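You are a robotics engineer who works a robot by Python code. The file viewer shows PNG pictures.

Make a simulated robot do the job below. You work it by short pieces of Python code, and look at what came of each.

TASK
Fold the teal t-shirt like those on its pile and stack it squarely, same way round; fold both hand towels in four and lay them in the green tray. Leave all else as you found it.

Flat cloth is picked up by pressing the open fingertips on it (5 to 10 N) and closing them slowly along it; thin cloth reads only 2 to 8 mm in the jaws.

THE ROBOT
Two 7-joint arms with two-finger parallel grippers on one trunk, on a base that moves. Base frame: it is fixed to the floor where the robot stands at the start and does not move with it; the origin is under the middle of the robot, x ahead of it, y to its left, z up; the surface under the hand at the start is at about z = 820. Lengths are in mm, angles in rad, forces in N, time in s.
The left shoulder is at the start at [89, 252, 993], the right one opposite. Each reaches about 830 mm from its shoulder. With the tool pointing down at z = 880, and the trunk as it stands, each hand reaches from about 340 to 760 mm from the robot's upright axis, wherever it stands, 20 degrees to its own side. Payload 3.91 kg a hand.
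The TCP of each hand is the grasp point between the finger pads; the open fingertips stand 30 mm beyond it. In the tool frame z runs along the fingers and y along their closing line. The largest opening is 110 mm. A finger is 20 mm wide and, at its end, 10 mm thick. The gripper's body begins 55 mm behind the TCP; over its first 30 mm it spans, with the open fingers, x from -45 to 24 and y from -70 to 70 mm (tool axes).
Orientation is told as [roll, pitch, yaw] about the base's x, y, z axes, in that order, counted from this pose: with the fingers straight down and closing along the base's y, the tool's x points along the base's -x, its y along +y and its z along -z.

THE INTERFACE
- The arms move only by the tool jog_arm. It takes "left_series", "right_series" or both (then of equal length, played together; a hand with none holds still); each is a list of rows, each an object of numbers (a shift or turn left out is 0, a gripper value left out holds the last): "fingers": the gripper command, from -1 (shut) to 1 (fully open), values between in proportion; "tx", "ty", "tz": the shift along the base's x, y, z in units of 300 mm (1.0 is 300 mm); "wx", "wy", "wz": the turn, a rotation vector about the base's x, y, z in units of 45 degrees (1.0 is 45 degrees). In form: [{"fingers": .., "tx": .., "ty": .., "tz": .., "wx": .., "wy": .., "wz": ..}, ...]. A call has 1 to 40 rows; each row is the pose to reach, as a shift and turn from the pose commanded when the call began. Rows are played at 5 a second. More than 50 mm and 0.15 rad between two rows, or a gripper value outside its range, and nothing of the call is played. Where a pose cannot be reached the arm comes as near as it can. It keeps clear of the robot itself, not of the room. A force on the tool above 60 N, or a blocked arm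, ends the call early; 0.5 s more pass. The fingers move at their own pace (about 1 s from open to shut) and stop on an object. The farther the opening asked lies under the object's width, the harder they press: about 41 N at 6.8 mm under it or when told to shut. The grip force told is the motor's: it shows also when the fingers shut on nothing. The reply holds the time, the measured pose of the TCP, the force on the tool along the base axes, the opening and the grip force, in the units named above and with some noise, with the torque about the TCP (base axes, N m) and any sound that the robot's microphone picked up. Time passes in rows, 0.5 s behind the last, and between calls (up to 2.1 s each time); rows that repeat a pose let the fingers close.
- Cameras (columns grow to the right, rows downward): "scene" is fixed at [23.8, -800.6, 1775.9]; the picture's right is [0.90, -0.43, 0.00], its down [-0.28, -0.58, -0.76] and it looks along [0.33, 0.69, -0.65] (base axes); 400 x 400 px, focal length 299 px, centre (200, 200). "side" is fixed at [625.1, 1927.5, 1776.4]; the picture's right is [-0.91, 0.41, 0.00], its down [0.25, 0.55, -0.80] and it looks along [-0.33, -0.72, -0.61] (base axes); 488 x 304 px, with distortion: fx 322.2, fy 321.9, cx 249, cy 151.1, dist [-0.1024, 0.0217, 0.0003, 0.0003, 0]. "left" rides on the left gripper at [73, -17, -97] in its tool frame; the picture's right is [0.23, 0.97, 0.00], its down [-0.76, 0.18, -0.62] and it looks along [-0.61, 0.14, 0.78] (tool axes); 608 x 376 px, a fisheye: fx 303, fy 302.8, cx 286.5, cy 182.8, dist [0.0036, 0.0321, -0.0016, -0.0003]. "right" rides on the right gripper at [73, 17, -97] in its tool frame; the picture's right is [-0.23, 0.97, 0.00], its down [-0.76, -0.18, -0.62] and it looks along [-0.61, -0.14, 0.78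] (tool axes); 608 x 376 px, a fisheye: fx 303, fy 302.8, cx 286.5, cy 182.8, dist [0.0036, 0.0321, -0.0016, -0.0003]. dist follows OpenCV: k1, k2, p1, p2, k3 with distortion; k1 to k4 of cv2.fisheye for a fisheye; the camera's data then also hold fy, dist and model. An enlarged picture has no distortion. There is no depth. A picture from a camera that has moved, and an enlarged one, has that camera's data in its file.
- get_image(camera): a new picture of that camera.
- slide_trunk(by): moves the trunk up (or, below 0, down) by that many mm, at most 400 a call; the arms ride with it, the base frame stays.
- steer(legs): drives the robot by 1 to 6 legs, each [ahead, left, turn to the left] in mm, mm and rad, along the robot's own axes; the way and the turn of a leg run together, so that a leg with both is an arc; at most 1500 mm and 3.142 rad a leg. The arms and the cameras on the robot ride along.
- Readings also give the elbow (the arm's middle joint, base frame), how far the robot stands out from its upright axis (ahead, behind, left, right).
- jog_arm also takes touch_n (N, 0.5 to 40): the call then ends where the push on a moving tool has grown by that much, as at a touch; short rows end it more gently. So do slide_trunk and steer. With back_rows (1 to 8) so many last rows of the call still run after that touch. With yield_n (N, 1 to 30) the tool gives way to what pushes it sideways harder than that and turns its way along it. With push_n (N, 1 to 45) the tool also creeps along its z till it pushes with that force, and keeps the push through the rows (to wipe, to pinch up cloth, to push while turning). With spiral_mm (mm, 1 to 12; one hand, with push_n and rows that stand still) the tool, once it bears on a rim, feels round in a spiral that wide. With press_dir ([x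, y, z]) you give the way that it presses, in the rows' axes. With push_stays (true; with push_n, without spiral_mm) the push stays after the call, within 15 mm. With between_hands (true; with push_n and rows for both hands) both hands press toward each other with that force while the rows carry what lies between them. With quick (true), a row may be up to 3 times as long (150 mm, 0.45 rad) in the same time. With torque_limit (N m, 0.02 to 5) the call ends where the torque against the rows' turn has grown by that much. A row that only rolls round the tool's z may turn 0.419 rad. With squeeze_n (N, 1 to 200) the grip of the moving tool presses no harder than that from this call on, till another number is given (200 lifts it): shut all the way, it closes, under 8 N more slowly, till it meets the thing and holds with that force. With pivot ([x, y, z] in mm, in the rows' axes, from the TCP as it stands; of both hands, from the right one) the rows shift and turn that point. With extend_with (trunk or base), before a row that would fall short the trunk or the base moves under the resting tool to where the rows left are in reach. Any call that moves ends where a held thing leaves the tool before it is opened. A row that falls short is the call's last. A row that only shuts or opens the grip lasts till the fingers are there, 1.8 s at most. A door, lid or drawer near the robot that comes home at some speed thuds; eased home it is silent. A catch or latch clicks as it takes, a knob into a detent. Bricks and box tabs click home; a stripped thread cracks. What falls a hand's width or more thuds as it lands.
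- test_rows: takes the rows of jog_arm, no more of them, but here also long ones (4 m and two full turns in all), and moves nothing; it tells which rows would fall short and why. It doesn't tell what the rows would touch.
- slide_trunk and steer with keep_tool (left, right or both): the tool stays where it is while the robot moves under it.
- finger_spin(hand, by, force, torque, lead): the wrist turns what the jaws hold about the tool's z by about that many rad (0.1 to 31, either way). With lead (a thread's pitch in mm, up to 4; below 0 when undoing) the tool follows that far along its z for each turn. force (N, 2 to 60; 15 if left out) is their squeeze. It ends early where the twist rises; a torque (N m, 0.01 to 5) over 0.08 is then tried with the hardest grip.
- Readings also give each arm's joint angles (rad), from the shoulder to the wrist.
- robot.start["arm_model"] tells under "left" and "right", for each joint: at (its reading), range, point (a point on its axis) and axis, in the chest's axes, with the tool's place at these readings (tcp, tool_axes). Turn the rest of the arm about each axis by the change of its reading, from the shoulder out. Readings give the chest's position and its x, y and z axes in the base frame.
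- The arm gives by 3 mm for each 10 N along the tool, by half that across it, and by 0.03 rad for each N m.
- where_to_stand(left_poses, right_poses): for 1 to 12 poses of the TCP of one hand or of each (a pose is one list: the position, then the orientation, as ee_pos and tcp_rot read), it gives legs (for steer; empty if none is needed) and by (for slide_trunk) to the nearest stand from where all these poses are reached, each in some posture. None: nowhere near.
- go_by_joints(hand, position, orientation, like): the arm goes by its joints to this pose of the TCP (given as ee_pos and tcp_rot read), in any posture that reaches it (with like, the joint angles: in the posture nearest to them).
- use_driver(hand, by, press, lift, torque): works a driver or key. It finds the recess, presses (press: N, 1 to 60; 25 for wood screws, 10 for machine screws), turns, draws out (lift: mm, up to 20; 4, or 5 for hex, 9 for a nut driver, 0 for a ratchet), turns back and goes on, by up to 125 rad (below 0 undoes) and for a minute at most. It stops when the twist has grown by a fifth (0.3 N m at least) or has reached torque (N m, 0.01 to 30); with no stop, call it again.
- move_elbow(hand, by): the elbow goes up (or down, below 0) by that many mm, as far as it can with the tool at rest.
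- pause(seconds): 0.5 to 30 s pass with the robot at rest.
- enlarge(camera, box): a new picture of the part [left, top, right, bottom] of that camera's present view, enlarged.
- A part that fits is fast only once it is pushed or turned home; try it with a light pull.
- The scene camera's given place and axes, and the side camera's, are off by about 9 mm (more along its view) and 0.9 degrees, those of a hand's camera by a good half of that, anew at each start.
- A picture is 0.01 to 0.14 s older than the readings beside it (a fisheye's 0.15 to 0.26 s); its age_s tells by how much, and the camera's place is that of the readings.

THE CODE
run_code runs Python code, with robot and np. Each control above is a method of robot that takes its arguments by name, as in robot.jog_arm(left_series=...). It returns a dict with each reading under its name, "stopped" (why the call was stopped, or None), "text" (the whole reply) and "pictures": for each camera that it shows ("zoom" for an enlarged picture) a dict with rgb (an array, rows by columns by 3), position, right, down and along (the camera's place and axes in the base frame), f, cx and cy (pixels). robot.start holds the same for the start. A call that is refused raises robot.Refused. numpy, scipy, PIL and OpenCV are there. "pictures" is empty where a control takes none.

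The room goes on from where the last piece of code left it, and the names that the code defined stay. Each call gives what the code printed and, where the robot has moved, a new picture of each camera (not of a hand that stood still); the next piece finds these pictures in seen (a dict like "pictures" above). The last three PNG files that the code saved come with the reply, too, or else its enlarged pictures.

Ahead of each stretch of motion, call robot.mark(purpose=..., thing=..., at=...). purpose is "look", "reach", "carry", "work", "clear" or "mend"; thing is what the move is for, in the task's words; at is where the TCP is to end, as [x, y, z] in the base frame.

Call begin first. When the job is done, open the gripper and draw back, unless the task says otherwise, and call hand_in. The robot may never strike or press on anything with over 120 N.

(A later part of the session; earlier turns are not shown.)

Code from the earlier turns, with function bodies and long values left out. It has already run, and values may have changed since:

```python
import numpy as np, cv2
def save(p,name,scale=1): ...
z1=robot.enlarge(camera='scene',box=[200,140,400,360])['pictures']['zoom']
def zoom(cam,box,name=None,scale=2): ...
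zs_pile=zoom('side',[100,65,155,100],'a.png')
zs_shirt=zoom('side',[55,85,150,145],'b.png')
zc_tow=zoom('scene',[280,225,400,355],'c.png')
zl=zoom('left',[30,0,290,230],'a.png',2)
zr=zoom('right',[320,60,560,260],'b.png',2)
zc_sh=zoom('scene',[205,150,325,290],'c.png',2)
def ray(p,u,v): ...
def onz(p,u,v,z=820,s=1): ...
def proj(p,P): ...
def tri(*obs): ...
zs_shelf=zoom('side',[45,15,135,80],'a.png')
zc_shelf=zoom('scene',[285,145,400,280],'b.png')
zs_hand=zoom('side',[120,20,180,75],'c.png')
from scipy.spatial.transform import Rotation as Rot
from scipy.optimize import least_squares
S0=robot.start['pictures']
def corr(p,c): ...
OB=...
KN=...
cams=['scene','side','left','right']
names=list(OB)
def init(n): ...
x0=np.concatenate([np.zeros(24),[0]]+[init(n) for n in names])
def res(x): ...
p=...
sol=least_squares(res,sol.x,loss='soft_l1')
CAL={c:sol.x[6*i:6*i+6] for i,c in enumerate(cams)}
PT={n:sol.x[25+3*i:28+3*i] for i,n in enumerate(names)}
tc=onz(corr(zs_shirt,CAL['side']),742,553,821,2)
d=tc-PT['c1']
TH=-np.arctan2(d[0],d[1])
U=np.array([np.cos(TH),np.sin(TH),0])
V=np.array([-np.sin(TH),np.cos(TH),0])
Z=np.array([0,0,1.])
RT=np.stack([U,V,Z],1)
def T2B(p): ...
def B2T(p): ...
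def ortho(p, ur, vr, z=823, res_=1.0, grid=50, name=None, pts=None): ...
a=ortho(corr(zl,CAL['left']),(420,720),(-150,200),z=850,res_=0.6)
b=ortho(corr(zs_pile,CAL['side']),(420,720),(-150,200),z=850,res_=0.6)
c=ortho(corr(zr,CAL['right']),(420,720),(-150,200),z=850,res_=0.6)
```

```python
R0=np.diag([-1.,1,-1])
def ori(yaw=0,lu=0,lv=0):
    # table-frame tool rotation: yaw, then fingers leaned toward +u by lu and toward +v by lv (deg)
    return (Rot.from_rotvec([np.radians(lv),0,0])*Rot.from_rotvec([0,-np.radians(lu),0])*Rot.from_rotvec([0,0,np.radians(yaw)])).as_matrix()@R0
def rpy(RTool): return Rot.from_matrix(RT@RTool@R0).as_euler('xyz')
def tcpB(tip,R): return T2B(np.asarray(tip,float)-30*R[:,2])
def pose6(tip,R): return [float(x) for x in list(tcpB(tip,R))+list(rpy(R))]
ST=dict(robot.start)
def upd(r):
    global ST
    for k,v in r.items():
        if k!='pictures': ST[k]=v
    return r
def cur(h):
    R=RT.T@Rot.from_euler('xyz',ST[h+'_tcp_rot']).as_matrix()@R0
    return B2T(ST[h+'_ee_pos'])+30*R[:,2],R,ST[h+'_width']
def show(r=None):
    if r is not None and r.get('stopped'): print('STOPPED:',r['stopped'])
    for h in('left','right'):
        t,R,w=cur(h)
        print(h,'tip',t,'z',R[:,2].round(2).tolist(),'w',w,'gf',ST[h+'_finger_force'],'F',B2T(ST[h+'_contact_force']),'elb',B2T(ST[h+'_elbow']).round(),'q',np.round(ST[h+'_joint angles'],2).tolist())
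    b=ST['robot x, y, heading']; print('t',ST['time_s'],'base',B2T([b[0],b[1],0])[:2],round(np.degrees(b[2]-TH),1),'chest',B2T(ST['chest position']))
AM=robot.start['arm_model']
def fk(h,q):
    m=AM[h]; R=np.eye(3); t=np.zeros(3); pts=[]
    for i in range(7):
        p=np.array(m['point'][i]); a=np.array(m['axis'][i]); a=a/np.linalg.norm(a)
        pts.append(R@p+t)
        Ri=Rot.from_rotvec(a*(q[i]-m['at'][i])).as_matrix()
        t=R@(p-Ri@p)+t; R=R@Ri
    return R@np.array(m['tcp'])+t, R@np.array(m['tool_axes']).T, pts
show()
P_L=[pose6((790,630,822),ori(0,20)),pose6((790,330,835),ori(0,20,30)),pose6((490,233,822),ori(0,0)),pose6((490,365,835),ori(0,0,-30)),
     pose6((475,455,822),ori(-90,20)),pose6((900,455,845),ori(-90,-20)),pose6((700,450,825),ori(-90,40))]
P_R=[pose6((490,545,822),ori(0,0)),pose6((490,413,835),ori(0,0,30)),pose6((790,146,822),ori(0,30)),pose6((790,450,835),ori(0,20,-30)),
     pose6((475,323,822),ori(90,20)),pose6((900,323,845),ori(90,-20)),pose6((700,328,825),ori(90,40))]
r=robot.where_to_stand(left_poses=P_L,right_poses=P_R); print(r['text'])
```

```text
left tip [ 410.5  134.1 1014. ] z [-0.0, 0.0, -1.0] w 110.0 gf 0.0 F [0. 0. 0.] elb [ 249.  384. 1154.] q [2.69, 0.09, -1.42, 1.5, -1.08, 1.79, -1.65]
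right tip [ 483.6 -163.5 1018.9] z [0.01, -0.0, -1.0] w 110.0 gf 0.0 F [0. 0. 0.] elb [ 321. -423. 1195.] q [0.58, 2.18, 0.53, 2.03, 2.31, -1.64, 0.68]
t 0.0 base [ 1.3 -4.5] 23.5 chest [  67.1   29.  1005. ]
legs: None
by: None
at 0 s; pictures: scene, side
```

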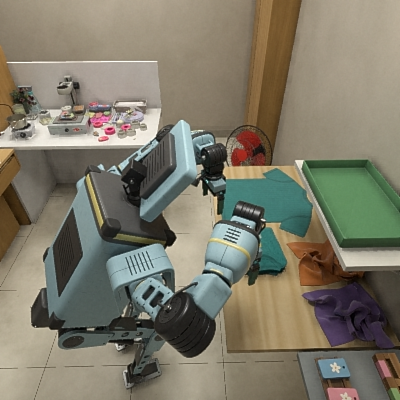

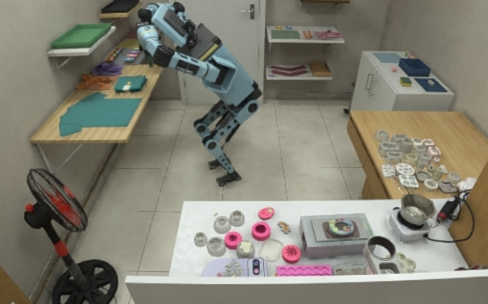

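```python
def rodr(a,t):
    K=np.array([[0,-a[2],a[1]],[a[2],0,-a[0]],[-a[1],a[0],0]]); return np.eye(3)+np.sin(t)*K+(1-np.cos(t))*K@K
MD={h:dict(p=np.array(AM[h]['point']),a=np.array([np.array(a)/np.linalg.norm(a) for a in AM[h]['axis']]),at=np.array(AM[h]['at']),rg=np.array(AM[h]['range']),tcp=np.array(AM[h]['tcp']),ax=np.array(AM[h]['tool_axes']).T) for h in AM}
def fk(h,q):
    m=MD[h]; R=np.eye(3); t=np.zeros(3); pts=[];axs=[]
    for i in range(7):
        p=m['p'][i]; pts.append(R@p+t); axs.append(R@m['a'][i])
        Ri=rodr(m['a'][i],q[i]-m['at'][i]); t=R@(p-Ri@p)+t; R=R@Ri
    return R@m['tcp']+t, R@m['ax'], np.array(pts), np.array(axs)
def chest_now():
    return B2T(ST['chest position']), RT.T@np.array(ST['chest axes']).T
def chest_at(u,v,head=0,fwd=73.7,z=1005,pitch=36.1):
    Rz=rodr(Z,np.radians(head)); return np.array([u,v,0])+Rz@np.array([fwd,0,z]), Rz@rodr(np.array([0,1.,0]),np.radians(pitch))
c,Rc=chest_now()
for h in('left','right'):
    t,R,pts,_=fk(h,ST[h+'_joint angles']); print(c+Rc@t,B2T(ST[h+'_ee_pos']),(Rc@R).round(2).tolist(), cur(h)[1].round(2).tolist())
def ik(h,tip,R,q0,ch,it=60):
    c,Rc=ch; tt=Rc.T@(np.asarray(tip,float)-30*R[:,2]-c); Rt=Rc.T@R; q=np.array(q0,float); rg=MD[h]['rg']; mid=rg.mean(1); hw=(rg[:,1]-rg[:,0])/2
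    for k in range(it):
        t,Rr,pts,axs=fk(h,q)
        e=np.concatenate([(tt-t)/300,Rot.from_matrix(Rt@Rr.T).as_rotvec()])
        J=np.vstack([np.cross(axs,t-pts).T/300,axs.T])
        Ji=J.T@np.linalg.inv(J@J.T+1e-3*np.eye(6))
        s=(q-mid)/hw
        g=-0.3*s**7*(k<it-12)
        dq=Ji@e+(np.eye(7)-Ji@J)@g
        dq*=min(1,0.3/max(np.abs(dq).max(),1e-9))
        q=np.clip(q+dq,rg[:,0]+.02,rg[:,1]-.02)
    t,Rr,pts,axs=fk(h,q)
    return q,np.linalg.norm(tt-t),np.degrees(np.linalg.norm(Rot.from_matrix(Rt@Rr.T).as_rotvec())),c+pts@Rc.T
def chk(h,seq,ch,q=None):
    q=ST[h+'_joint angles'] if q is None else q
    for tip,R in seq:
        q,ep,er,pts=ik(h,tip,R,q,ch)
        print(' ',h[0],np.array(tip).round(),'err %.0f %.0f'%(ep,er),'q',q.round(2).tolist(),'elb',pts[3].round(),'wr',pts[5].round())
    return q
SL=[((790,630,822),ori(0,20)),((790,330,835),ori(0,20,30)),((490,233,822),ori(0,0)),((490,365,835),ori(0,0,-30)),
     ((475,455,822),ori(-90,20)),((900,455,845),ori(-90,-10)),((700,450,825),ori(-90,40))]
SR=[((490,545,822),ori(0,0)),((490,413,835),ori(0,0,30)),((790,146,822),ori(0,30)),((790,450,835),ori(0,20,-30)),
     ((475,323,822),ori(90,20)),((900,323,845),ori(90,-10)),((700,328,825),ori(90,40))]
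for u in(150,200):
    print(u); ch=chest_at(u,390); chk('left',SL,ch); chk('right',SR,ch)
```

```text
[ 410.6  134.2 1043.8] [ 410.6  134.1 1044. ] [[-0.92, -0.4, -0.0], [-0.4, 0.92, -0.0], [0.0, 0.0, -1.0]] [[-0.92, -0.4, -0.0], [-0.4, 0.92, 0.0], [0.0, 0.0, -1.0]]
[ 483.5 -163.4 1048.8] [ 483.3 -163.5 1048.9] [[-0.92, -0.4, 0.01], [-0.4, 0.92, -0.0], [-0.01, -0.0, -1.0]] [[-0.92, -0.4, 0.01], [-0.4, 0.92, -0.0], [-0.01, -0.0, -1.0]]
150
  l [790 630 822] err 0 0 q [2.28, 0.77, -1.58, 1.66, -1.78, 1.4, -2.23] elb [ 500.  851. 1014.] wr [ 715.  630. 1029.]
  l [790 330 835] err 38 4 q [2.32, -0.38, -1.78, 0.59, -1.87, 1.75, -2.26] elb [ 536.  491. 1023.] wr [ 739.  258. 1017.]
  l [490 233 822] err 0 0 q [2.41, -0.23, -1.58, 1.64, -1.37, 1.5, -1.28] elb [ 550.  535. 1058.] wr [ 490.  233. 1042.]
  l [490 365 835] err 0 0 q [2.14, 0.5, -1.4, 2.35, -1.65, 1.21, -1.27] elb [546. 775. 980.] wr [ 490.  475. 1026.]
  l [475 455 822] err 14 3 q [2.51, 0.32, -1.63, 2.49, -1.66, 1.56, -2.49] elb [ 551.  718. 1090.] wr [ 412.  448. 1032.]
  l [900 455 845] err 76 74 q [2.3, -0.06, -1.52, 0.39, -1.46, 1.77, -2.95] elb [ 568.  591. 1028.] wr [ 855.  482. 1062.]
  l [700 450 825] err 0 0 q [2.62, 0.36, -2.0, 2.1, -2.08, 1.27, -2.84] elb [ 538.  734. 1113.] wr [559. 450. 994.]
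  r [490 545 822] err 268 41 q [-0.69, 2.55, 1.53, 2.03, 1.76, -1.4, 2.13] elb [ 524.  -24. 1064.] wr [ 597.  276. 1070.]
  r [490 413 835] err 27 5 q [-0.69, 2.55, 1.45, 2.36, 1.58, -0.92, 1.88] elb [ 524.  -24. 1063.] wr [ 501.  282. 1028.]
  r [790 146 822] err 0 0 q [-0.57, 2.35, 1.13, 1.82, 1.31, -1.07, 1.12] elb [ 480.  -81. 1073.] wr [ 680.  146. 1012.]
  r [790 450 835] err 372 44 q [-0.82, 2.55, 1.46, 1.46, 1.35, -1.96, 1.47] elb [ 530.  -24. 1025.] wr [ 754.  188. 1019.]
  r [475 323 822] err 77 19 q [-0.63, 2.55, 1.5, 2.49, 1.48, -1.56, 0.65] elb [ 519.  -24. 1081.] wr [ 456.  276. 1046.]
  r [900 323 845] err 348 35 q [-0.81, 2.55, 1.46, 0.63, 1.84, -1.75, -0.92] elb [ 530.  -24. 1027.] wr [ 837.  -45. 1049.]
  r [700 328 825] err 66 8 q [-0.8, 2.55, 1.43, 2.12, 0.94, -1.52, 0.15] elb [ 530.  -24. 1029.] wr [578. 279. 996.]
200
  l [790 630 822] err 0 0 q [2.28, 0.86, -1.56, 1.88, -1.8, 1.44, -2.11] elb [ 528.  875. 1012.] wr [ 715.  630. 1029.]
  l [790 330 835] err 0 0 q [2.43, -0.33, -1.86, 0.97, -1.69, 1.77, -2.01] elb [ 589.  506. 1053.] wr [ 715.  227. 1014.]
  l [490 233 822] err 0 0 q [2.42, -0.27, -1.56, 1.74, -1.37, 1.49, -1.13] elb [ 594.  523. 1062.] wr [ 490.  233. 1042.]
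  l [490 365 835] err 0 0 q [2.16, 0.45, -1.4, 2.49, -1.72, 1.23, -1.07] elb [603. 760. 985.] wr [ 490.  475. 1026.]
  l [475 455 822] err 45 8 q [2.53, 0.2, -1.58, 2.49, -1.59, 1.59, -2.28] elb [ 604.  679. 1099.] wr [ 434.  429. 1040.]
  l [900 455 845] err 32 75 q [2.31, -0.16, -1.52, 0.25, -1.49, 1.82, -2.98] elb [ 612.  561. 1029.] wr [ 905.  468. 1063.]
  l [700 450 825] err 0 0 q [2.6, 0.37, -1.94, 2.25, -2.1, 1.4, -2.73] elb [ 590.  735. 1108.] wr [559. 450. 994.]
  r [490 545 822] err 264 44 q [-0.64, 2.55, 1.53, 2.14, 1.77, -1.33, 2.28] elb [ 569.  -24. 1080.] wr [ 609.  282. 1081.]
  r [490 413 835] err 40 8 q [-0.68, 2.55, 1.49, 2.49, 1.47, -0.94, 2.11] elb [ 573.  -24. 1066.] wr [ 509.  276. 1031.]
  r [790 146 822] err 0 0 q [-0.49, 2.27, 1.07, 2.02, 1.26, -1.1, 1.24] elb [ 507. -100. 1083.] wr [ 680.  146. 1012.]
  r [790 450 835] err 342 43 q [-0.8, 2.55, 1.46, 1.59, 1.41, -1.98, 1.59] elb [ 580.  -24. 1030.] wr [ 774.  215. 1023.]
  r [475 323 822] err 118 29 q [-0.54, 2.55, 1.52, 2.49, 1.56, -1.51, 0.83] elb [ 560.  -24. 1105.] wr [ 499.  276. 1068.]
  r [900 323 845] err 281 29 q [-0.8, 2.55, 1.47, 0.83, 1.85, -1.73, -0.82] elb [ 580.  -24. 1031.] wr [ 885.   17. 1054.]
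  r [700 328 825] err 64 9 q [-0.79, 2.55, 1.43, 2.27, 0.95, -1.62, 0.29] elb [ 579.  -24. 1032.] wr [580. 282. 997.]
at 0 s; pictures: none, as the robot has not moved
```

```python
rng=np.random.default_rng(0)
ch=chest_at(165,389)
# find mirror signs
tipL,RL=(650,600,950),ori(0,30)
qL,ep,er,pl=ik('left',tipL,RL,ST['left_joint angles'],ch); print(qL.round(2).tolist(),pl[3])
import itertools
for s in itertools.product([1,-1],repeat=4):
    q=qL*np.array([1,1,s[0],1,s[1],s[2],s[3]]); t,R,pts,_=fk('right',q); t2,R2,p2,_=fk('left',qL)
    e=np.linalg.norm(t-t2*[1,-1,1]); 
    if e<20: print(s,e,np.round(R-np.diag([1,-1,1])@R2@np.diag([1,-1,1]),2).tolist())
SL=[((490,255,822),ori(0,0)),((490,350,835),ori(0,0,-15)),((800,610,822),ori(0,25)),((800,350,835),ori(0,25,15)),
     ((490,450,822),ori(90,0,-20)),((880,450,845),ori(90,5,-20)),((700,450,825),ori(90,30,-20))]
for u in(150,175):
    print(u); chk('left',SL,chest_at(u,389))
```

```text
[2.51, 0.93, -1.38, 2.28, -1.66, 1.67, -1.81] [ 465.4  890.1 1065.9]
(1, 1, 1, 1) 0.18660050368925973 [[0.0, -0.0, 0.0], [-0.0, 0.0, -0.0], [-0.0, -0.0, 0.0]]
(1, 1, 1, -1) 0.146602897529293 [[0.76, -0.19, 0.0], [-0.46, -1.89, -0.0], [1.72, -0.42, 0.0]]
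150
  l [490 255 822] err 0 0 q [2.41, -0.17, -1.58, 1.72, -1.38, 1.5, -1.26] elb [ 556.  556. 1059.] wr [ 490.  255. 1042.]
  l [490 350 835] err 0 0 q [2.3, 0.28, -1.47, 2.19, -1.51, 1.38, -1.22] elb [ 566.  705. 1027.] wr [ 490.  407. 1048.]
  l [800 610 822] err 0 0 q [2.27, 0.74, -1.58, 1.69, -1.88, 1.35, -2.15] elb [ 505.  843. 1011.] wr [ 707.  610. 1021.]
  l [800 350 835] err 0 0 q [2.38, -0.13, -1.75, 1.08, -1.81, 1.55, -2.0] elb [ 562.  570. 1048.] wr [ 707.  298. 1028.]
  l [490 450 822] err 0 0 q [2.18, 0.69, -1.41, 2.44, -1.53, 1.33, 0.18] elb [515. 831. 994.] wr [ 490.  525. 1029.]
  l [880 450 845] err 0 0 q [2.26, 0.06, -1.45, 0.51, -1.38, 1.45, -1.1] elb [ 573.  631. 1018.] wr [ 861.  525. 1051.]
  l [700 450 825] err 0 0 q [2.18, 0.64, -1.52, 2.1, -2.07, 1.25, 0.05] elb [524. 816. 990.] wr [ 590.  515. 1004.]
175
  l [490 255 822] err 0 0 q [2.41, -0.19, -1.57, 1.78, -1.37, 1.49, -1.18] elb [ 579.  550. 1061.] wr [ 490.  255. 1042.]
  l [490 350 835] err 0 0 q [2.3, 0.26, -1.46, 2.26, -1.52, 1.38, -1.13] elb [ 592.  698. 1030.] wr [ 490.  407. 1048.]
  l [800 610 822] err 0 0 q [2.27, 0.79, -1.58, 1.8, -1.89, 1.38, -2.09] elb [ 520.  856. 1010.] wr [ 707.  610. 1021.]
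  l [800 350 835] err 0 0 q [2.41, -0.09, -1.76, 1.21, -1.79, 1.56, -1.9] elb [ 588.  582. 1056.] wr [ 707.  298. 1028.]
  l [490 450 822] err 8 1 q [2.19, 0.68, -1.41, 2.49, -1.54, 1.33, 0.27] elb [542. 828. 996.] wr [ 496.  524. 1029.]
  l [880 450 845] err 0 0 q [2.25, 0.2, -1.46, 0.83, -1.39, 1.42, -0.93] elb [ 596.  679. 1014.] wr [ 861.  525. 1051.]
  l [700 450 825] err 0 0 q [2.19, 0.66, -1.52, 2.18, -2.09, 1.28, 0.12] elb [547. 820. 991.] wr [ 590.  515. 1004.]
at 0 s; pictures: none, as the robot has not moved
```

```python
chn=chest_now(); b=ST['robot x, y, heading']; hd=np.degrees(b[2]-TH)
def rel(x,y,z):
    b=ST['robot x, y, heading']; return B2T([b[0]+x*np.cos(b[2])-y*np.sin(b[2]),b[1]+x*np.sin(b[2])+y*np.cos(b[2]),z])
Rz=rodr(Z,np.radians(hd))
tipR=rel(520,-240,975); RR=Rz@ori(0,35)
qR,ep,er,pts=ik('right',tipR,RR,[2.5,0.9,-1.4,2.2,1.45,-1.5,1.2],chn); print(tipR,qR.round(2).tolist(),ep,er)
q0=np.array(ST['right_joint angles'])
for s in np.linspace(0,1,9):
    t,R,pts,_=fk('right',q0+(qR-q0)*s); print(chn[0]+chn[1]@t,(chn[1]@R)[:,2].round(2).tolist(),'elb',chn[0]+chn[1]@pts[3],'wr',chn[0]+chn[1]@pts[5])
```

```text
[573.9 -17.2 975. ] [2.47, 1.0, -1.31, 2.2, 1.4, -1.65, 1.17] 6.355287432313019e-14 2.9603017194147947e-14
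[ 483.5 -163.4 1048.8] [0.01, -0.0, -1.0] elb [ 321.1 -423.  1195. ] wr [ 482.1 -163.3 1238.7]
[ 499.3 -214.7 1037.5] [0.08, 0.08, -0.99] elb [ 299.3 -465.2 1152.4] wr [ 484.9 -229.9 1226.3]
[ 512.3 -243.  1013.8] [0.12, 0.16, -0.98] elb [ 294.3 -491.4 1101.4] wr [ 489.2 -273.3 1199.8]
[ 526.6 -244.3  986.5] [0.15, 0.23, -0.96] elb [ 307.1 -500.2 1051.3] wr [ 497.6 -287.9 1169.1]
[ 542.1 -220.3  965.2] [0.18, 0.28, -0.94] elb [ 335.1 -492.3 1011.5] wr [ 507.7 -273.6 1144.2]
[ 555.4 -177.6  956. ] [0.22, 0.31, -0.93] elb [ 372.9 -470.2  989.4] wr [ 513.8 -235.5 1132. ]
[ 563.1 -124.9  960.5] [0.28, 0.3, -0.91] elb [ 412.9 -437.6  989.4] wr [ 509.2 -182.2 1133.4]
[563.5 -71.3 976.4] [0.39, 0.27, -0.88] elb [ 446.9 -399.1 1012. ] wr [ 490.3 -123.3 1143.7]
[558.1 -24.1 999.6] [0.53, 0.23, -0.82] elb [ 467.4 -359.1 1054.4] wr [ 458.2  -67.5 1155.2]
at 0 s; pictures: none, as the robot has not moved
```

```python
X,e=tri((corr(S0['scene'],CAL['scene']),246,155,1),(corr(S0['side'],CAL['side']),56,200,1)); print('fan',B2T(X),e)
def goto(u,v,head=0,**kw):
    b=ST['robot x, y, heading']; D=T2B([u,v,0])[:2]-np.array(b[:2]); dl=np.radians(head)+TH-b[2]
    a=b[2]+dl/2; s=np.sinc(dl/2/np.pi)
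    leg=[float((D[0]*np.cos(a)+D[1]*np.sin(a))/s),float((-D[0]*np.sin(a)+D[1]*np.cos(a))/s),float(dl)]
    print('leg',np.round(leg,2).tolist())
    return upd(robot.steer(legs=[leg],**kw))
def mark(purpose,thing,tip,R=None):
    R=ori() if R is None else R
    robot.mark(purpose=purpose,thing=thing,at=[float(round(x)) for x in tcpB(tip,R)])
assert B2T(X)[1]>1000
mark('reach','teal t-shirt (right sleeve)',(805,167,822),ori(0,35))
p=pose6(tipR,RR)
r=upd(robot.go_by_joints(hand='right',position=p[:3],orientation=p[3:],like=[float(x) for x in qR])); show(r)
if not r['stopped']:
    r=goto(155,389,0); show(r); print(r['text'])
```

```text
fan [704.7 994.2 698.7] [10.9, 10.9]
Traceback (most recent call last):
  File "code13", line 12, in <module>
    assert B2T(X)[1]>1000
           ^^^^^^^^^^^^^^
AssertionError
at 0 s; pictures: none, as the robot has not moved
```

```python
mark('reach','teal t-shirt (right sleeve)',(805,167,822),ori(0,35))
p=pose6(tipR,RR)
r=upd(robot.go_by_joints(hand='right',position=p[:3],orientation=p[3:],like=[float(x) for x in qR])); show(r)
if not r['stopped']:
    r=goto(155,389,0); show(r); print(r['text'])
```

```text
left tip [ 410.5  134.1 1014. ] z [-0.0, 0.0, -1.0] w 110.0 gf 0.1 F [ 0.4  0.2 -0.1] elb [ 249.  384. 1154.] q [2.69, 0.09, -1.41, 1.5, -1.09, 1.79, -1.65]
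right tip [573.9 -16.5 975.1] z [0.53, 0.23, -0.82] w 110.0 gf 0.1 F [1.5 0.2 0.2] elb [ 465. -360. 1060.] q [2.5, 1.0, -1.35, 2.2, 1.41, -1.64, 1.18]
t 4.8 base [ 1.3 -4.5] 23.5 chest [  66.9   28.9 1005.5]
leg [232.26, 356.48, -0.41]
left tip [ 582.5  352.3 1014.1] z [-0.0, 0.0, -1.0] w 110.0 gf 0.0 F [-0.  -0.2  0. ] elb [ 536.  646. 1154.] q [2.69, 0.09, -1.41, 1.5, -1.09, 1.79, -1.65]
right tip [671.9 148.3 975.2] z [0.57, -0.0, -0.82] w 110.0 gf 0.1 F [ 1.3 -0.6 -0.2] elb [ 435. -123. 1059.] q [2.5, 1.0, -1.35, 2.2, 1.41, -1.64, 1.18]
t 8.7 base [154.5 395.8] 0.0 chest [ 225.8  393.2 1005.4]
time_s: 8.7
left_ee_pos: [674.8, 90.6, 1044.1]
left_tcp_rot: [0.001, 0.004, -0.412]
left_contact_force: [-0.1, -0.2, 0.0]
left_wrist_torque: [0.02, -0.01, -0.01]
left_width: 110.0
left_finger_force: 0.0
left_joint angles: [2.686, 0.093, -1.412, 1.496, -1.087, 1.791, -1.646]
left_elbow: [748.9, 378.9, 1153.9]
right_ee_pos: [659.5, -125.2, 999.8]
right_tcp_rot: [0.0, -0.612, -0.412]
right_contact_force: [0.9, -1.1, -0.2]
right_wrist_torque: [0.12, 0.09, 0.05]
right_width: 110.0
right_finger_force: 0.1
right_joint angles: [2.496, 1.0, -1.346, 2.201, 1.408, -1.637, 1.176]
right_elbow: [350.1, -286.2, 1059.0]
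trunk travel left (down, up): [-252.0, 262.0]
robot x, y, heading: [299.6, 301.3, -0.41]
stands out: [520.0, 320.0, 320.0, 580.0]
chest position: [363.9, 270.5, 1005.4]
chest axes: [[0.7412, -0.3225, -0.5887], [0.3991, 0.9169, 0.0002], [0.5397, -0.2351, 0.8083]]
at 9 s; pictures: scene, right, left, side
```

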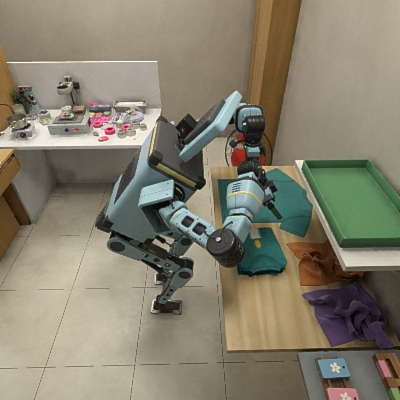

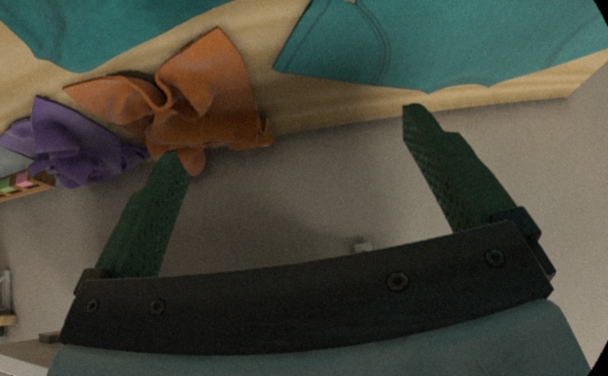

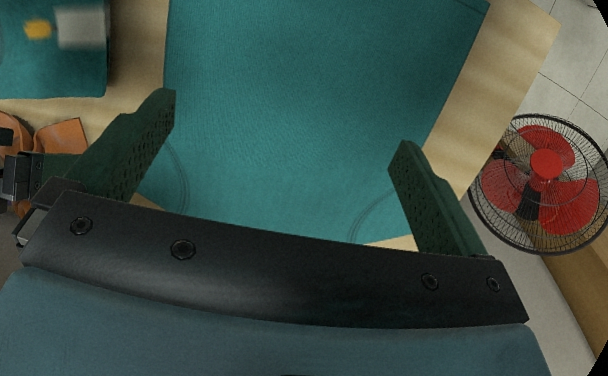

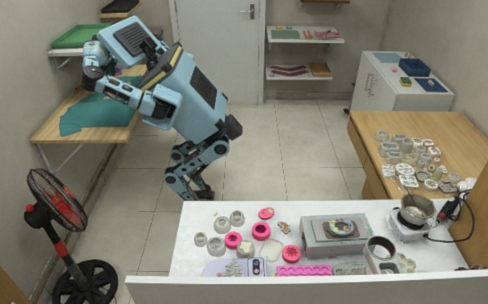

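```python
def camframe(p): return np.stack([p['right'],p['down'],p['along']],1)
HC={h:(camframe(S0[h]).T@CAL[h][:3],camframe(S0[h]).T@CAL[h][3:]) for h in('left','right')}
def cc(p,cam,raw=None):
    if cam in('scene','side'): return corr(p,CAL[cam])
    F=camframe(raw if raw is not None else p)
    return corr(p,np.concatenate([F@HC[cam][0],F@HC[cam][1]]))
def pic(cam,box=None):
    raw=robot.get_image(camera=cam)['pictures'][cam]
    if box is None: return cc(raw,cam)
    z=robot.enlarge(camera=cam,box=[int(b) for b in box])['pictures']['zoom']
    return cc(z,cam,raw)
def view(cam,ur,vr,z=823,res_=0.6,name=None,grid=50,pts=None):
    raw=robot.get_image(camera=cam)['pictures'][cam]; p=cc(raw,cam)
    g=np.array([[u,v,z] for u in np.linspace(*ur,7) for v in np.linspace(*vr,7)]); uv=proj(p,T2B(g))
    H,W=raw['rgb'].shape[:2]; ok=uv[:,0]>-5e3
    lo=np.clip(uv[ok].min(0)-3,0,[W-20,H-20]); hi=np.clip(uv[ok].max(0)+3,lo+20,[W,H])
    im=ortho(p,ur,vr,z,res_,grid,pts=pts)
    if max(hi-lo)<330:
        zz=cc(robot.enlarge(camera=cam,box=[int(lo[0]),int(lo[1]),int(hi[0]),int(hi[1])])['pictures']['zoom'],cam,raw)
        im2=ortho(zz,ur,vr,z,res_,grid,pts=pts); m=ortho(dict(zz,rgb=np.full_like(zz['rgb'],255)),ur,vr,z,res_,0)[...,0]>250
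        im[m]=im2[m]
    if name: save(im,name)
    return im
view('right',(650,1000),(-340,330),name='a.png',res_=0.6)
view('left',(420,900),(100,700),name='b.png',res_=0.7)
z=pic('scene',[205,90,305,230]); save(z,'c.png',2)
```

```text
at 9 s; pictures: a.png, b.png, c.png
```

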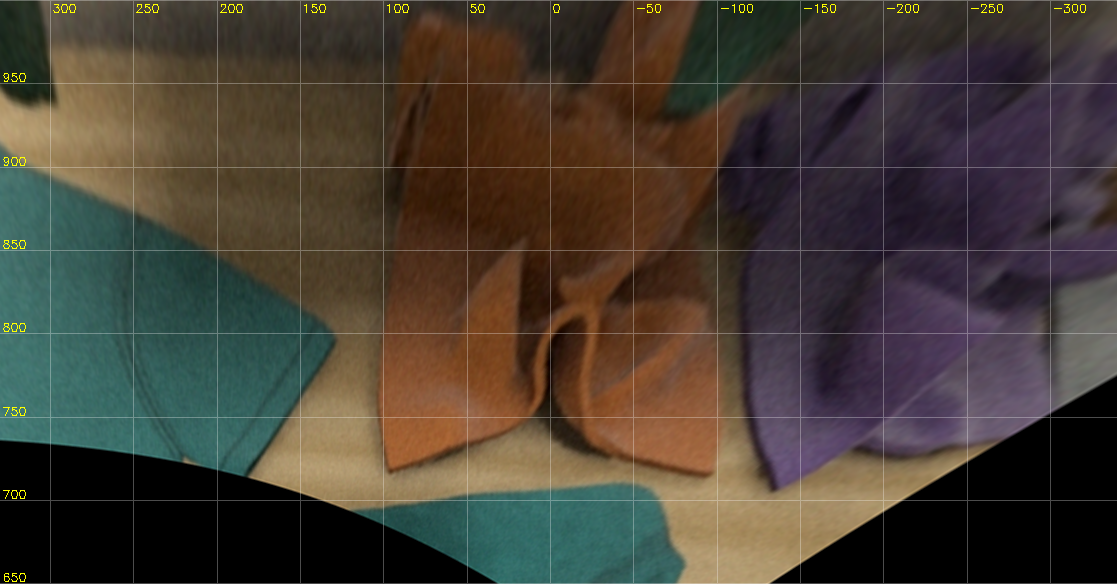

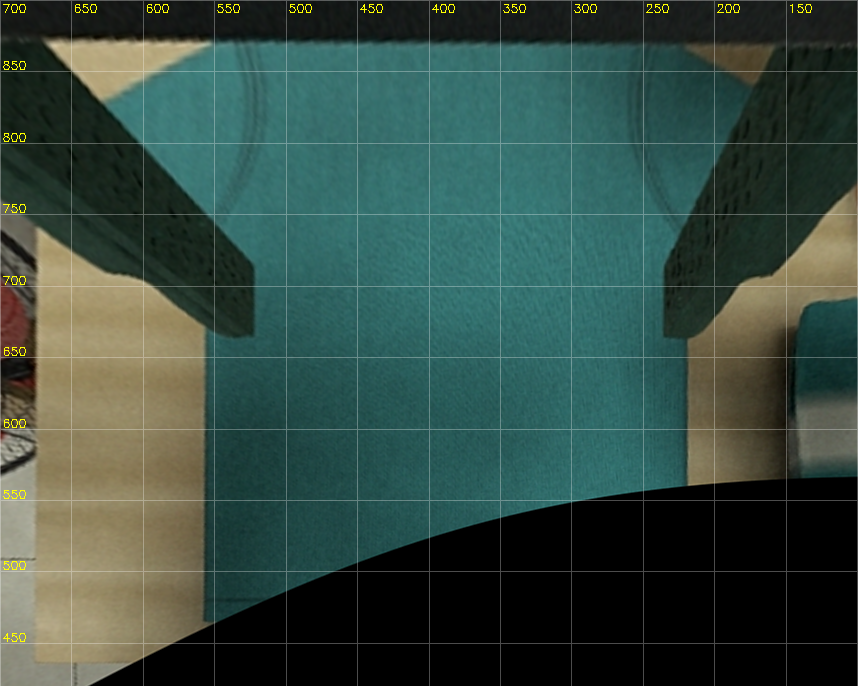

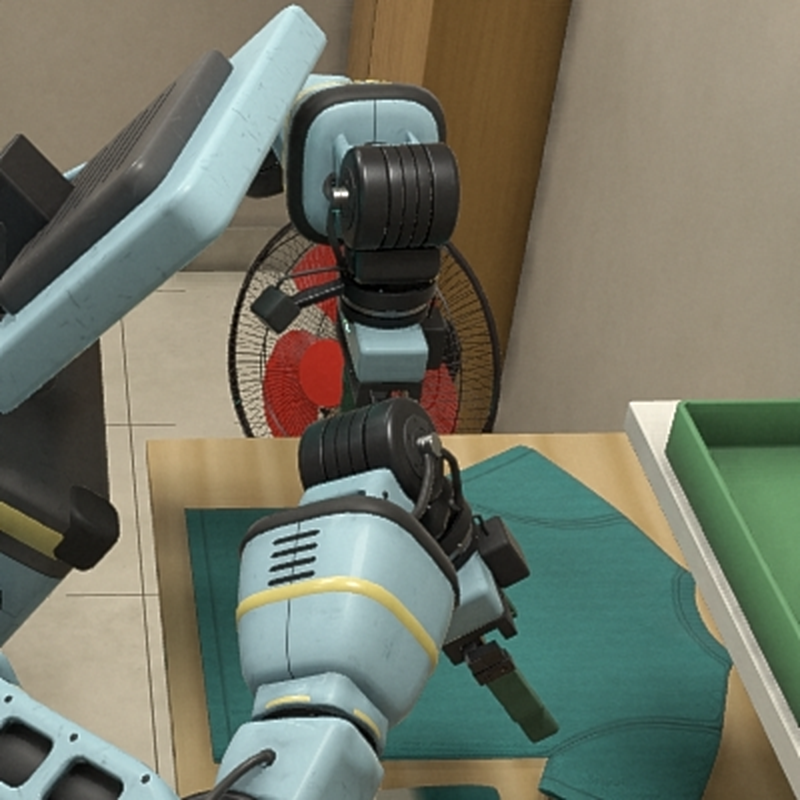

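```python
from scipy.interpolate import CubicSpline, PchipInterpolator
from scipy.spatial.transform import RotationSpline
def mkrows(ways,step=35,rstep=0.11,nmin=3,hold=0,ease=True,pchip=True):
    """ways: {hand:[(tip,R,width or None),...]} equal length; starts from the present pose"""
    F={}; n=len(next(iter(ways.values()))); seg=np.zeros(n); W={}
    for h,ws in ways.items():
        t,R,w=cur(h); w=GW[h]; L=[(t,R,w)]
        for (a,b,c_) in ws: L.append((np.array(a,float),L[-1][1] if b is None else b,L[-1][2] if c_ is None else c_))
        W[h]=L
        for i in range(n):
            d=np.linalg.norm(tcpB(L[i+1][0],L[i+1][1])-tcpB(L[i][0],L[i][1]))/step
            a=Rot.from_matrix(L[i+1][1]@L[i][1].T).magnitude()/rstep
            seg[i]=max(seg[i],d,a,0.2)
    s=np.concatenate([[0],np.cumsum(seg)])
    N=max(nmin,int(np.ceil(s[-1]*(1.12 if ease else 1)+(1 if ease else 0))))
    x=np.arange(1,N+1)/N
    if ease:
        a=min(0.5,2.0/N); vv=1/(1-a)
        x=np.where(x<a,vv*x*x/(2*a),np.where(x>1-a,1-vv*(1-x)**2/(2*a),vv*(x-a/2)))
    out={}; poses={}
    for h,L in W.items():
        P=np.array([l[0] for l in L]); P=(PchipInterpolator(s,P) if pchip else CubicSpline(s,P,bc_type='natural'))(x*s[-1])
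        Rs=[L[0][1]]; rv=[np.zeros(3)]
        for l in L[1:]: rv.append(Rot.from_matrix(l[1]@L[0][1].T).as_rotvec())
        RV=PchipInterpolator(s,np.array(rv))(x*s[-1])
        w=np.interp(x*s[-1],s,[l[2] for l in L])
        ps=[(P[i],Rot.from_rotvec(RV[i]).as_matrix()@L[0][1],w[i]) for i in range(N)]
        ps+= [ps[-1]]*hold
        poses[h]=ps; out[h+'_series']=torows(h,ps)
    return out,poses
def torows(h,ps):
    t0,R0_,_=cur(h); p0=tcpB(t0,R0_); rows=[]
    for t,R,w in ps:
        d=(tcpB(t,R)-p0)/300; rv=RT@Rot.from_matrix(R@R0_.T).as_rotvec()/(np.pi/4)
        rows.append(dict(fingers=float(np.clip(w/55-1,-1,1)),tx=float(d[0]),ty=float(d[1]),tz=float(d[2]),wx=float(rv[0]),wy=float(rv[1]),wz=float(rv[2])))
    return rows
GW={'left':110.,'right':110.}
def test(ways,**kw):
    rows,ps=mkrows(ways,**kw); r=robot.test_rows(**rows); print(len(next(iter(rows.values()))),'rows:',r['text']); return r
def play(rows,**kw):
    r=upd(robot.jog_arm(**rows,**kw))
    for k,v in rows.items(): GW[k[:-7]]=55*(1+v[-1]['fingers'])
    show(r)
    for l in r['text'].split('\n'):
        if not any(l.startswith(a) for a in('time_s','left_','right_','trunk travel','robot x','stands out','chest')): print('>>',l)
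    return r
def move(ways,opts={},**kw):
    rows,ps=mkrows(ways,**kw); return play(rows,**opts)
RRs=ori(0,35); RLs=ori(0,0)
test({'left':[((505,270,920),RLs,60),((490,251,852),RLs,44),((490,251,822),RLs,44),((490,299,870),ori(0,0,-5),0),((490,335,832),ori(0,0,-15),0)],
      'right':[((780,162,905),RRs,60),((806,165,858),RRs,44),((806,165,828),RRs,44),((806,299,920),ori(0,33,-5),0),((806,415,838),ori(0,30,-15),0)]})
```

```text
19 rows: left hand would fall short: row 8, 9 (row 8: the arm would meet the robot's body; short by 31.0 mm and 0.0 rad; another posture of the arm reaches the last pose; with extend_with the robot looks for a place from which the rows are in reach)
at 9 s; pictures: scene, side
```

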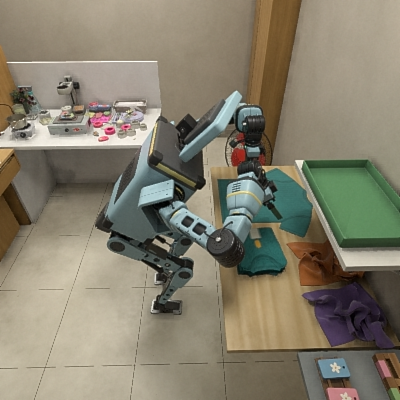

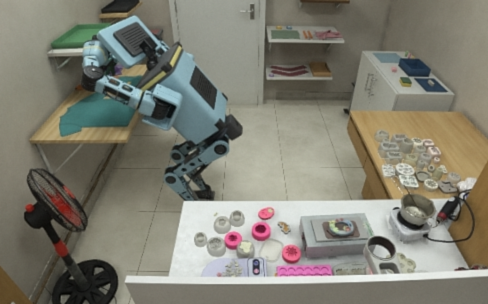

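```python
def test(ways,**kw):
    rows,ps=mkrows(ways,**kw); r=robot.test_rows(**rows); print(len(next(iter(rows.values()))),'rows:',r['text'].split('\n')[0] if len(r['text'])<1 else r['text']); return r
for lu in(-8,-15,-22):
    RLs=ori(0,lu); print(lu)
    test({'left':[((505,270,920),RLs,60),((490,251,852),RLs,44),((490,251,822),RLs,44),((490,299,870),ori(0,lu,-5),0),((490,335,832),ori(0,lu,-15),0)],
      'right':[((780,162,905),RRs,60),((806,165,858),RRs,44),((806,165,828),RRs,44),((806,299,920),ori(0,33,-5),0),((806,415,838),ori(0,30,-15),0)]},step=20)
```

```text
-8
33 rows: every row is in reach
-15
33 rows: every row is in reach
-22
33 rows: right hand would fall short: row 30, 31, 32, 33 (row 30: the arm would meet the other arm; short by 17.0 mm and 0.017 rad; another posture of the arm reaches the last pose; with extend_with the robot looks for a place from which the rows are in reach)
at 9 s; pictures: scene, side
```

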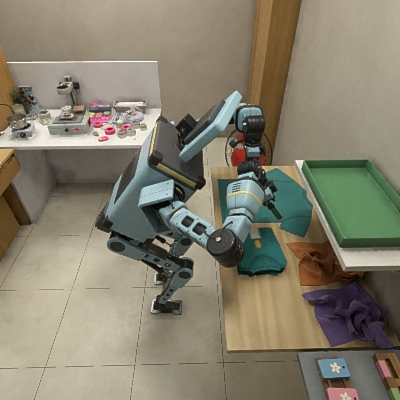

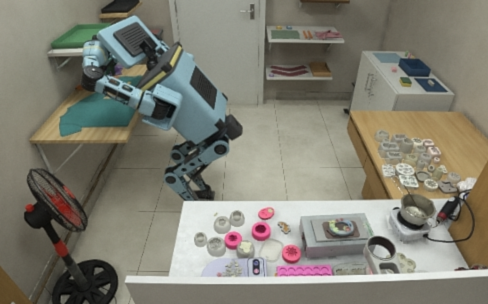

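```python
RLs=ori(0,-10)
mark('reach','teal t-shirt (right sleeve and hem corner)',(806,165,828),RRs)
r=move({'left':[((503,272,915),RLs,60),((484,251,848),RLs,44)],
      'right':[((780,162,905),RRs,60),((806,165,853),RRs,44)]},step=30)
```

```text
left tip [483.8 251.7 847.3] z [-0.17, 0.0, -0.99] w 45.3 gf 0.1 F [ 0.4 -0.2  0. ] elb [ 555.  558. 1067.] q [2.43, -0.18, -1.56, 1.6, -1.18, 1.51, -1.37]
right tip [806.8 165.2 852.5] z [0.57, -0.0, -0.82] w 45.3 gf 0.1 F [ 1.5 -0.3  0. ] elb [ 494.  -78. 1005.] q [2.24, 0.81, -1.5, 1.82, 1.1, -1.34, 1.05]
t 11.0 base [154.7 396. ] 0.0 chest [ 226.2  393.7 1004.6]
>> left joints allow a turn about the tool's z of: [1.571, 0.0]
>> right joints allow a turn about the tool's z of: [2.967, -4.189]
at 11 s; pictures: scene, right, left, side
```

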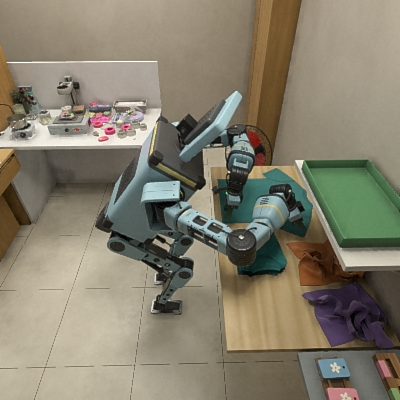

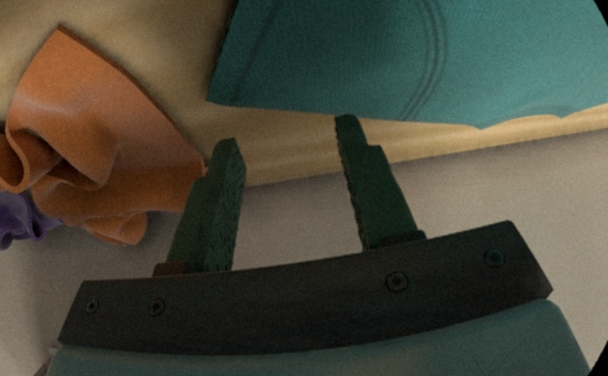

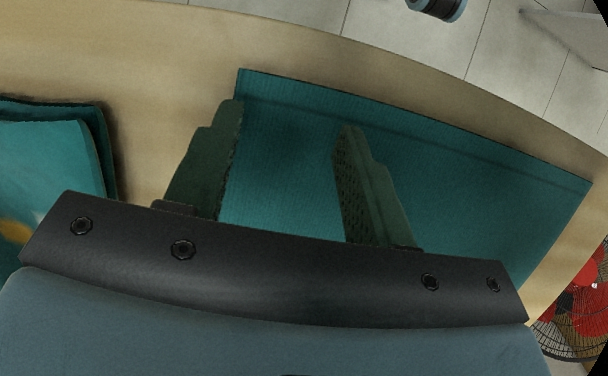

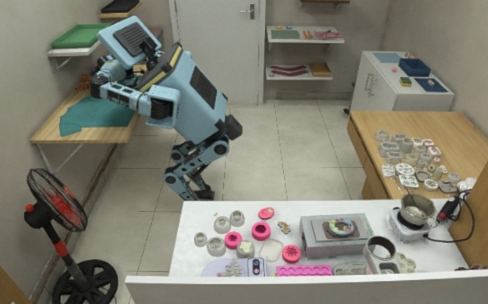

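```python
def fingerpts(h):
    t,R,w=cur(h); return [T2B(t+R@np.array([x,s*(w/2+y),0])) for s in(-1,1) for (x,y) in((10,0),(-10,0),(-10,10),(10,10))]
ims=[];ZH={}
for h,box in(('left',[200,50,400,200]),('right',[190,50,390,200])):
    raw=robot.get_image(camera=h)['pictures'][h]; z=robot.enlarge(camera=h,box=box)['pictures']['zoom']; ZH[h]=(raw,z,cur(h))
    im=cv2.resize(z['rgb'],None,fx=2,fy=2,interpolation=cv2.INTER_CUBIC); im=(255*(im/255.)**0.65).astype(np.uint8)
    for p,col in((z,(255,0,0)),(cc(z,h,raw),(255,255,0))):
        uv=proj(p,np.array(fingerpts(h)))*2
        for k in(0,4): cv2.polylines(im,[uv[k:k+4].astype(np.int32)],True,col,1)
    save(im,'a.png' if h=='left' else 'b.png')
```

```text
at 11 s; pictures: a.png, b.png
```

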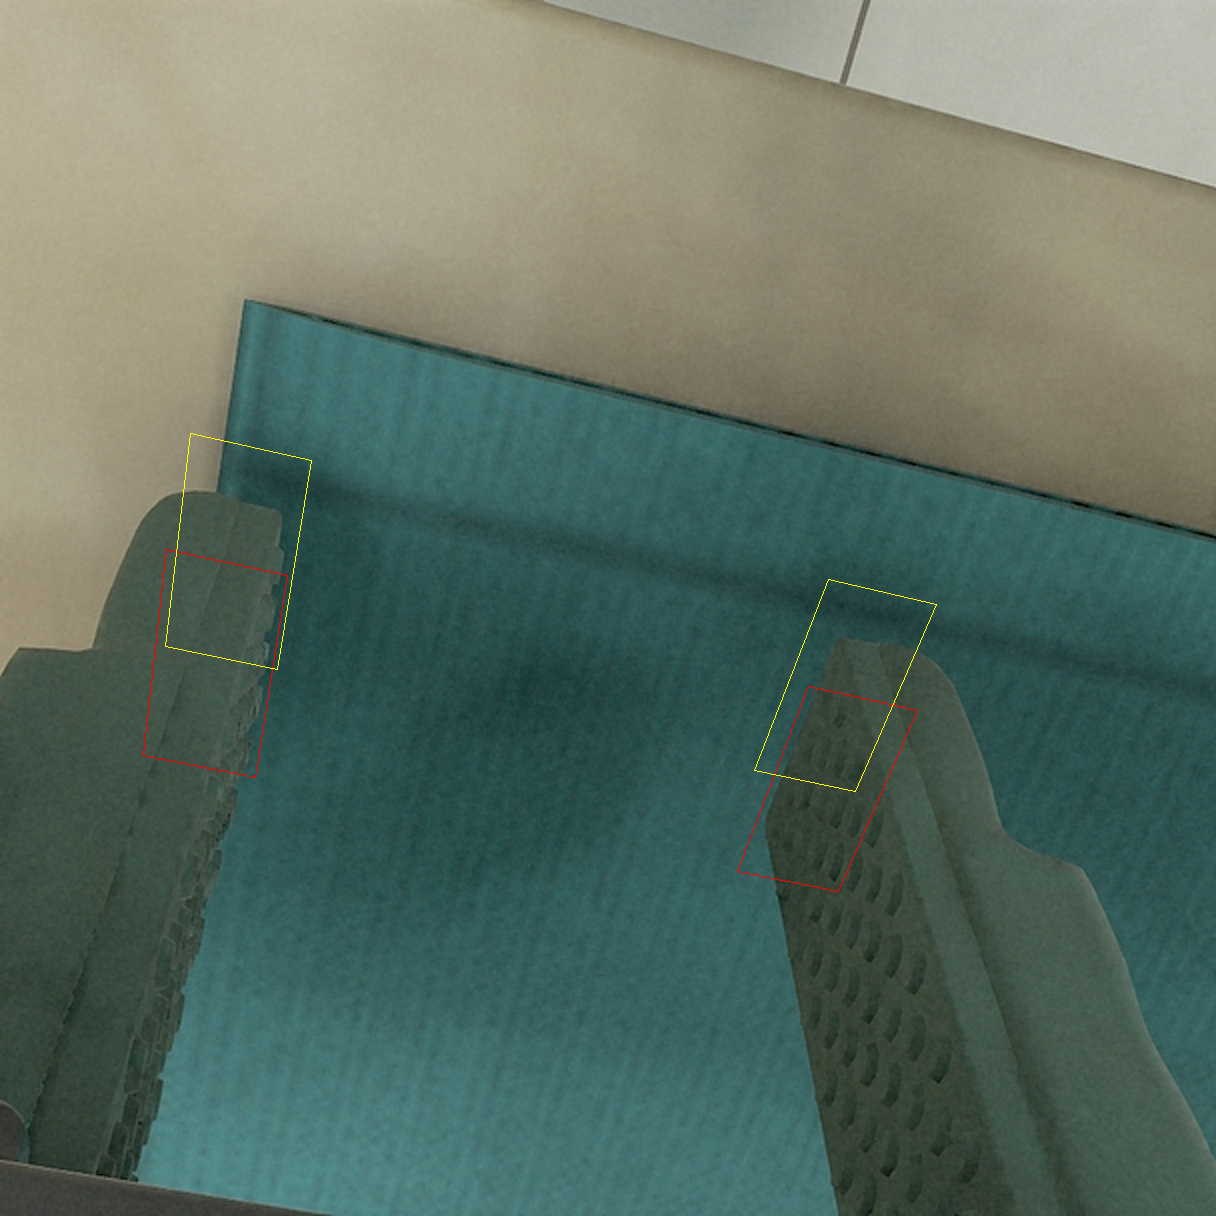

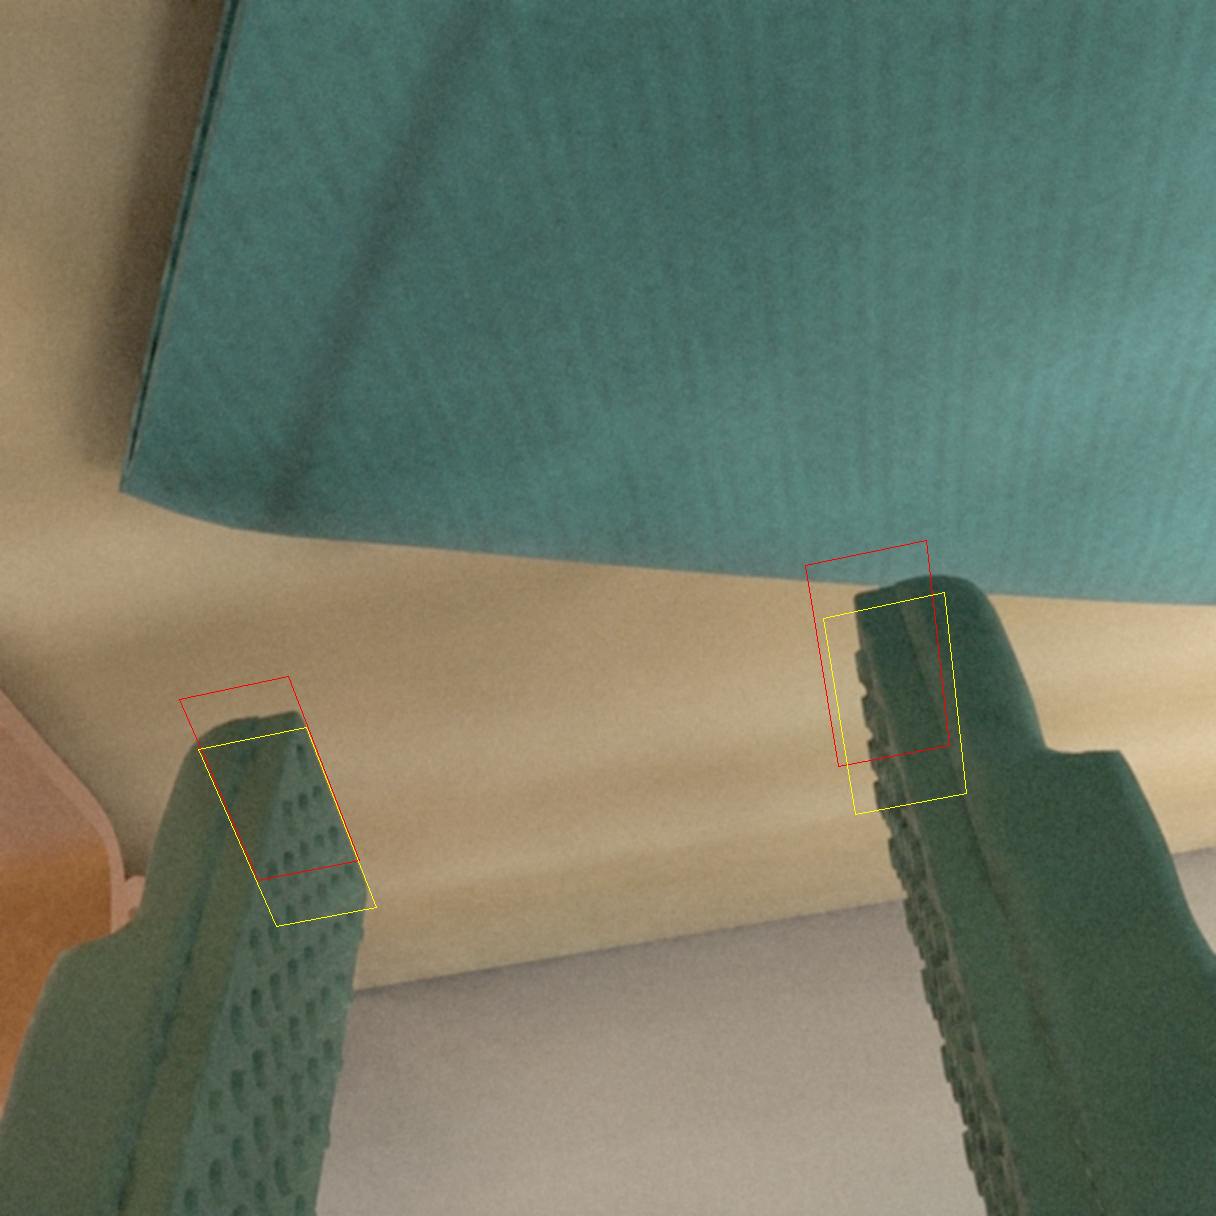

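```python
RAW={id(zr):S0['right'],id(zl):S0['left']}
lraw,lz,lc=ZH['left']; rraw,rz,rc=ZH['right']; RAW[id(lz)]=lraw; RAW[id(rz)]=rraw
OB['hemR'][1].append(('left',lz,245,300,2))
OB['slRt'][1].append(('right',rz,122,489,2))
OB['hemL']=(823,[('side',zs_shirt,750,429,2),('left',lraw,592,184,1)])
OB['or1'][1].append(('right',rraw,60,26,1))
names=list(OB)
FT=[('left',lz,lc,(10,1,0),840,638),('left',lz,lc,(-10,1,0),765,822),('left',lz,lc,(10,-1,0),282,512),
    ('right',rz,rc,(10,-1,0),297,712),('right',rz,rc,(-10,-1,0),366,890),('right',rz,rc,(10,1,0),855,596)]
def hc(p,c):
    F=camframe(RAW.get(id(p),p)); return corr(p,np.concatenate([F@c[:3],F@c[3:]]))
poseid={}
for n in names:
    for c,p,*_ in OB[n][1]:
        if c in('left','right'): poseid.setdefault(id(RAW.get(id(p),p)),len(poseid))
NP=len(poseid)
def res2(x):
    C={c:x[6*i:6*i+6] for i,c in enumerate(cams)}; dz=x[24]; gap=x[25]; off=x[26:26+3*NP].reshape(-1,3); Xs=x[26+3*NP:].reshape(-1,3); r=[]
    for c in cams:
        sp,sr=(6,0.009) if c in('scene','side') else (3,0.005)
        r+=list(C[c][:3]/sp)+list(C[c][3:]/sr)
    r+=[dz/4,gap/2]+list(off.ravel()/2.2)
    for X,n in zip(Xs,names):
        z,ob=OB[n]
        if z: r.append((X[2]-z-dz)/2)
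        for c,p,u,v,s in ob:
            if c in('left','right'):
                o,d=ray(hc(p,C[c]),u/s,v/s); o=o+off[poseid[id(RAW.get(id(p),p))]]
            else: o,d=ray(corr(p,C[c]),u/s,v/s)
            e=(X-o)-d*((X-o)@d); r+=list(e/1.5)
    for c,p,u,v,s,X in KN:
        o,d=ray(corr(p,C[c]),u/s,v/s); e=(X-o)-d*((X-o)@d); r+=list(e/4)
    for c,p,(t,R,w),(a,s,_),u,v in FT:
        X=T2B(t+R@np.array([a,s*(w/2+gap),0])); o,d=ray(hc(p,C[c]),u/2,v/2); e=(X-o)-d*((X-o)@d); r+=list(e/0.7)
    return np.array(r)
x0=np.concatenate([np.zeros(26+3*NP)]+[PT.get(n,None) if n in PT else init(n) for n in names])
sol=least_squares(res2,x0,loss='soft_l1'); x=sol.x
for i,c in enumerate(cams):
    if c in('scene','side'): CAL[c]=x[6*i:6*i+6]
    else: HC[c]=(x[6*i:6*i+3],x[6*i+3:6*i+6])
    print(c,x[6*i:6*i+3],np.degrees(x[6*i+3:6*i+6]).round(2).tolist())
print(sol.cost,'dz,gap',x[24:26],'off',B2T(x[26:26+3*NP].reshape(-1,3)))
PT={n:X for n,X in zip(names,x[26+3*NP:].reshape(-1,3))}
for n in names: print(n,B2T(PT[n]))
a=view('left',(430,560),(170,330),z=822,res_=0.3,grid=10); b=view('right',(720,850),(90,250),z=824,res_=0.3,grid=10); save(np.hstack([a,b]),'a.png')
```

```text
scene [ 2.3  3.3 -3. ] [-0.43, 0.26, 0.72]
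side [ 2.3 -0.4 -0.5] [0.19, -0.1, 0.41]
left [-0.6  4.3  0.3] [-0.24, -0.1, -0.52]
right [-2.4 -2.1 -0. ] [0.22, 0.04, -0.05]
23.654593465407117 dz,gap [-1.6  1.6] off [[-2.8 -1.  -1.4]
 [ 1.   0.3  1.5]
 [ 2.1  0.9 -0.5]
 [ 0.9  0.1  3. ]]
hemR [466.2 221.3 821.7]
slRt [801.7 125.7 823.1]
slRl [712.7 183.6 823.9]
slLt [802.7 645.1 824.6]
slLl [712.6 588.7 824.9]
apL [726.8 553.4 820.8]
apR [727.  219.  821.6]
nkR [909.7 331.3 820.3]
or1 [722.3  94.3 822.4]
or2 [ 725.  -104.5  823. ]
pu1 [ 716.7 -145.6  822.6]
c1 [ 435.3 -325.1  818.4]
shFL [ 731.7  240.6 1138. ]
shFR [ 731.7 -256.1 1138. ]
trFL [ 738.   178.7 1177.5]
trFR [ 738.7 -194.7 1178. ]
trBL [ 972.3  179.4 1177.8]
hemL [465.8 552.8 822.1]
at 11 s; pictures: a.png
```

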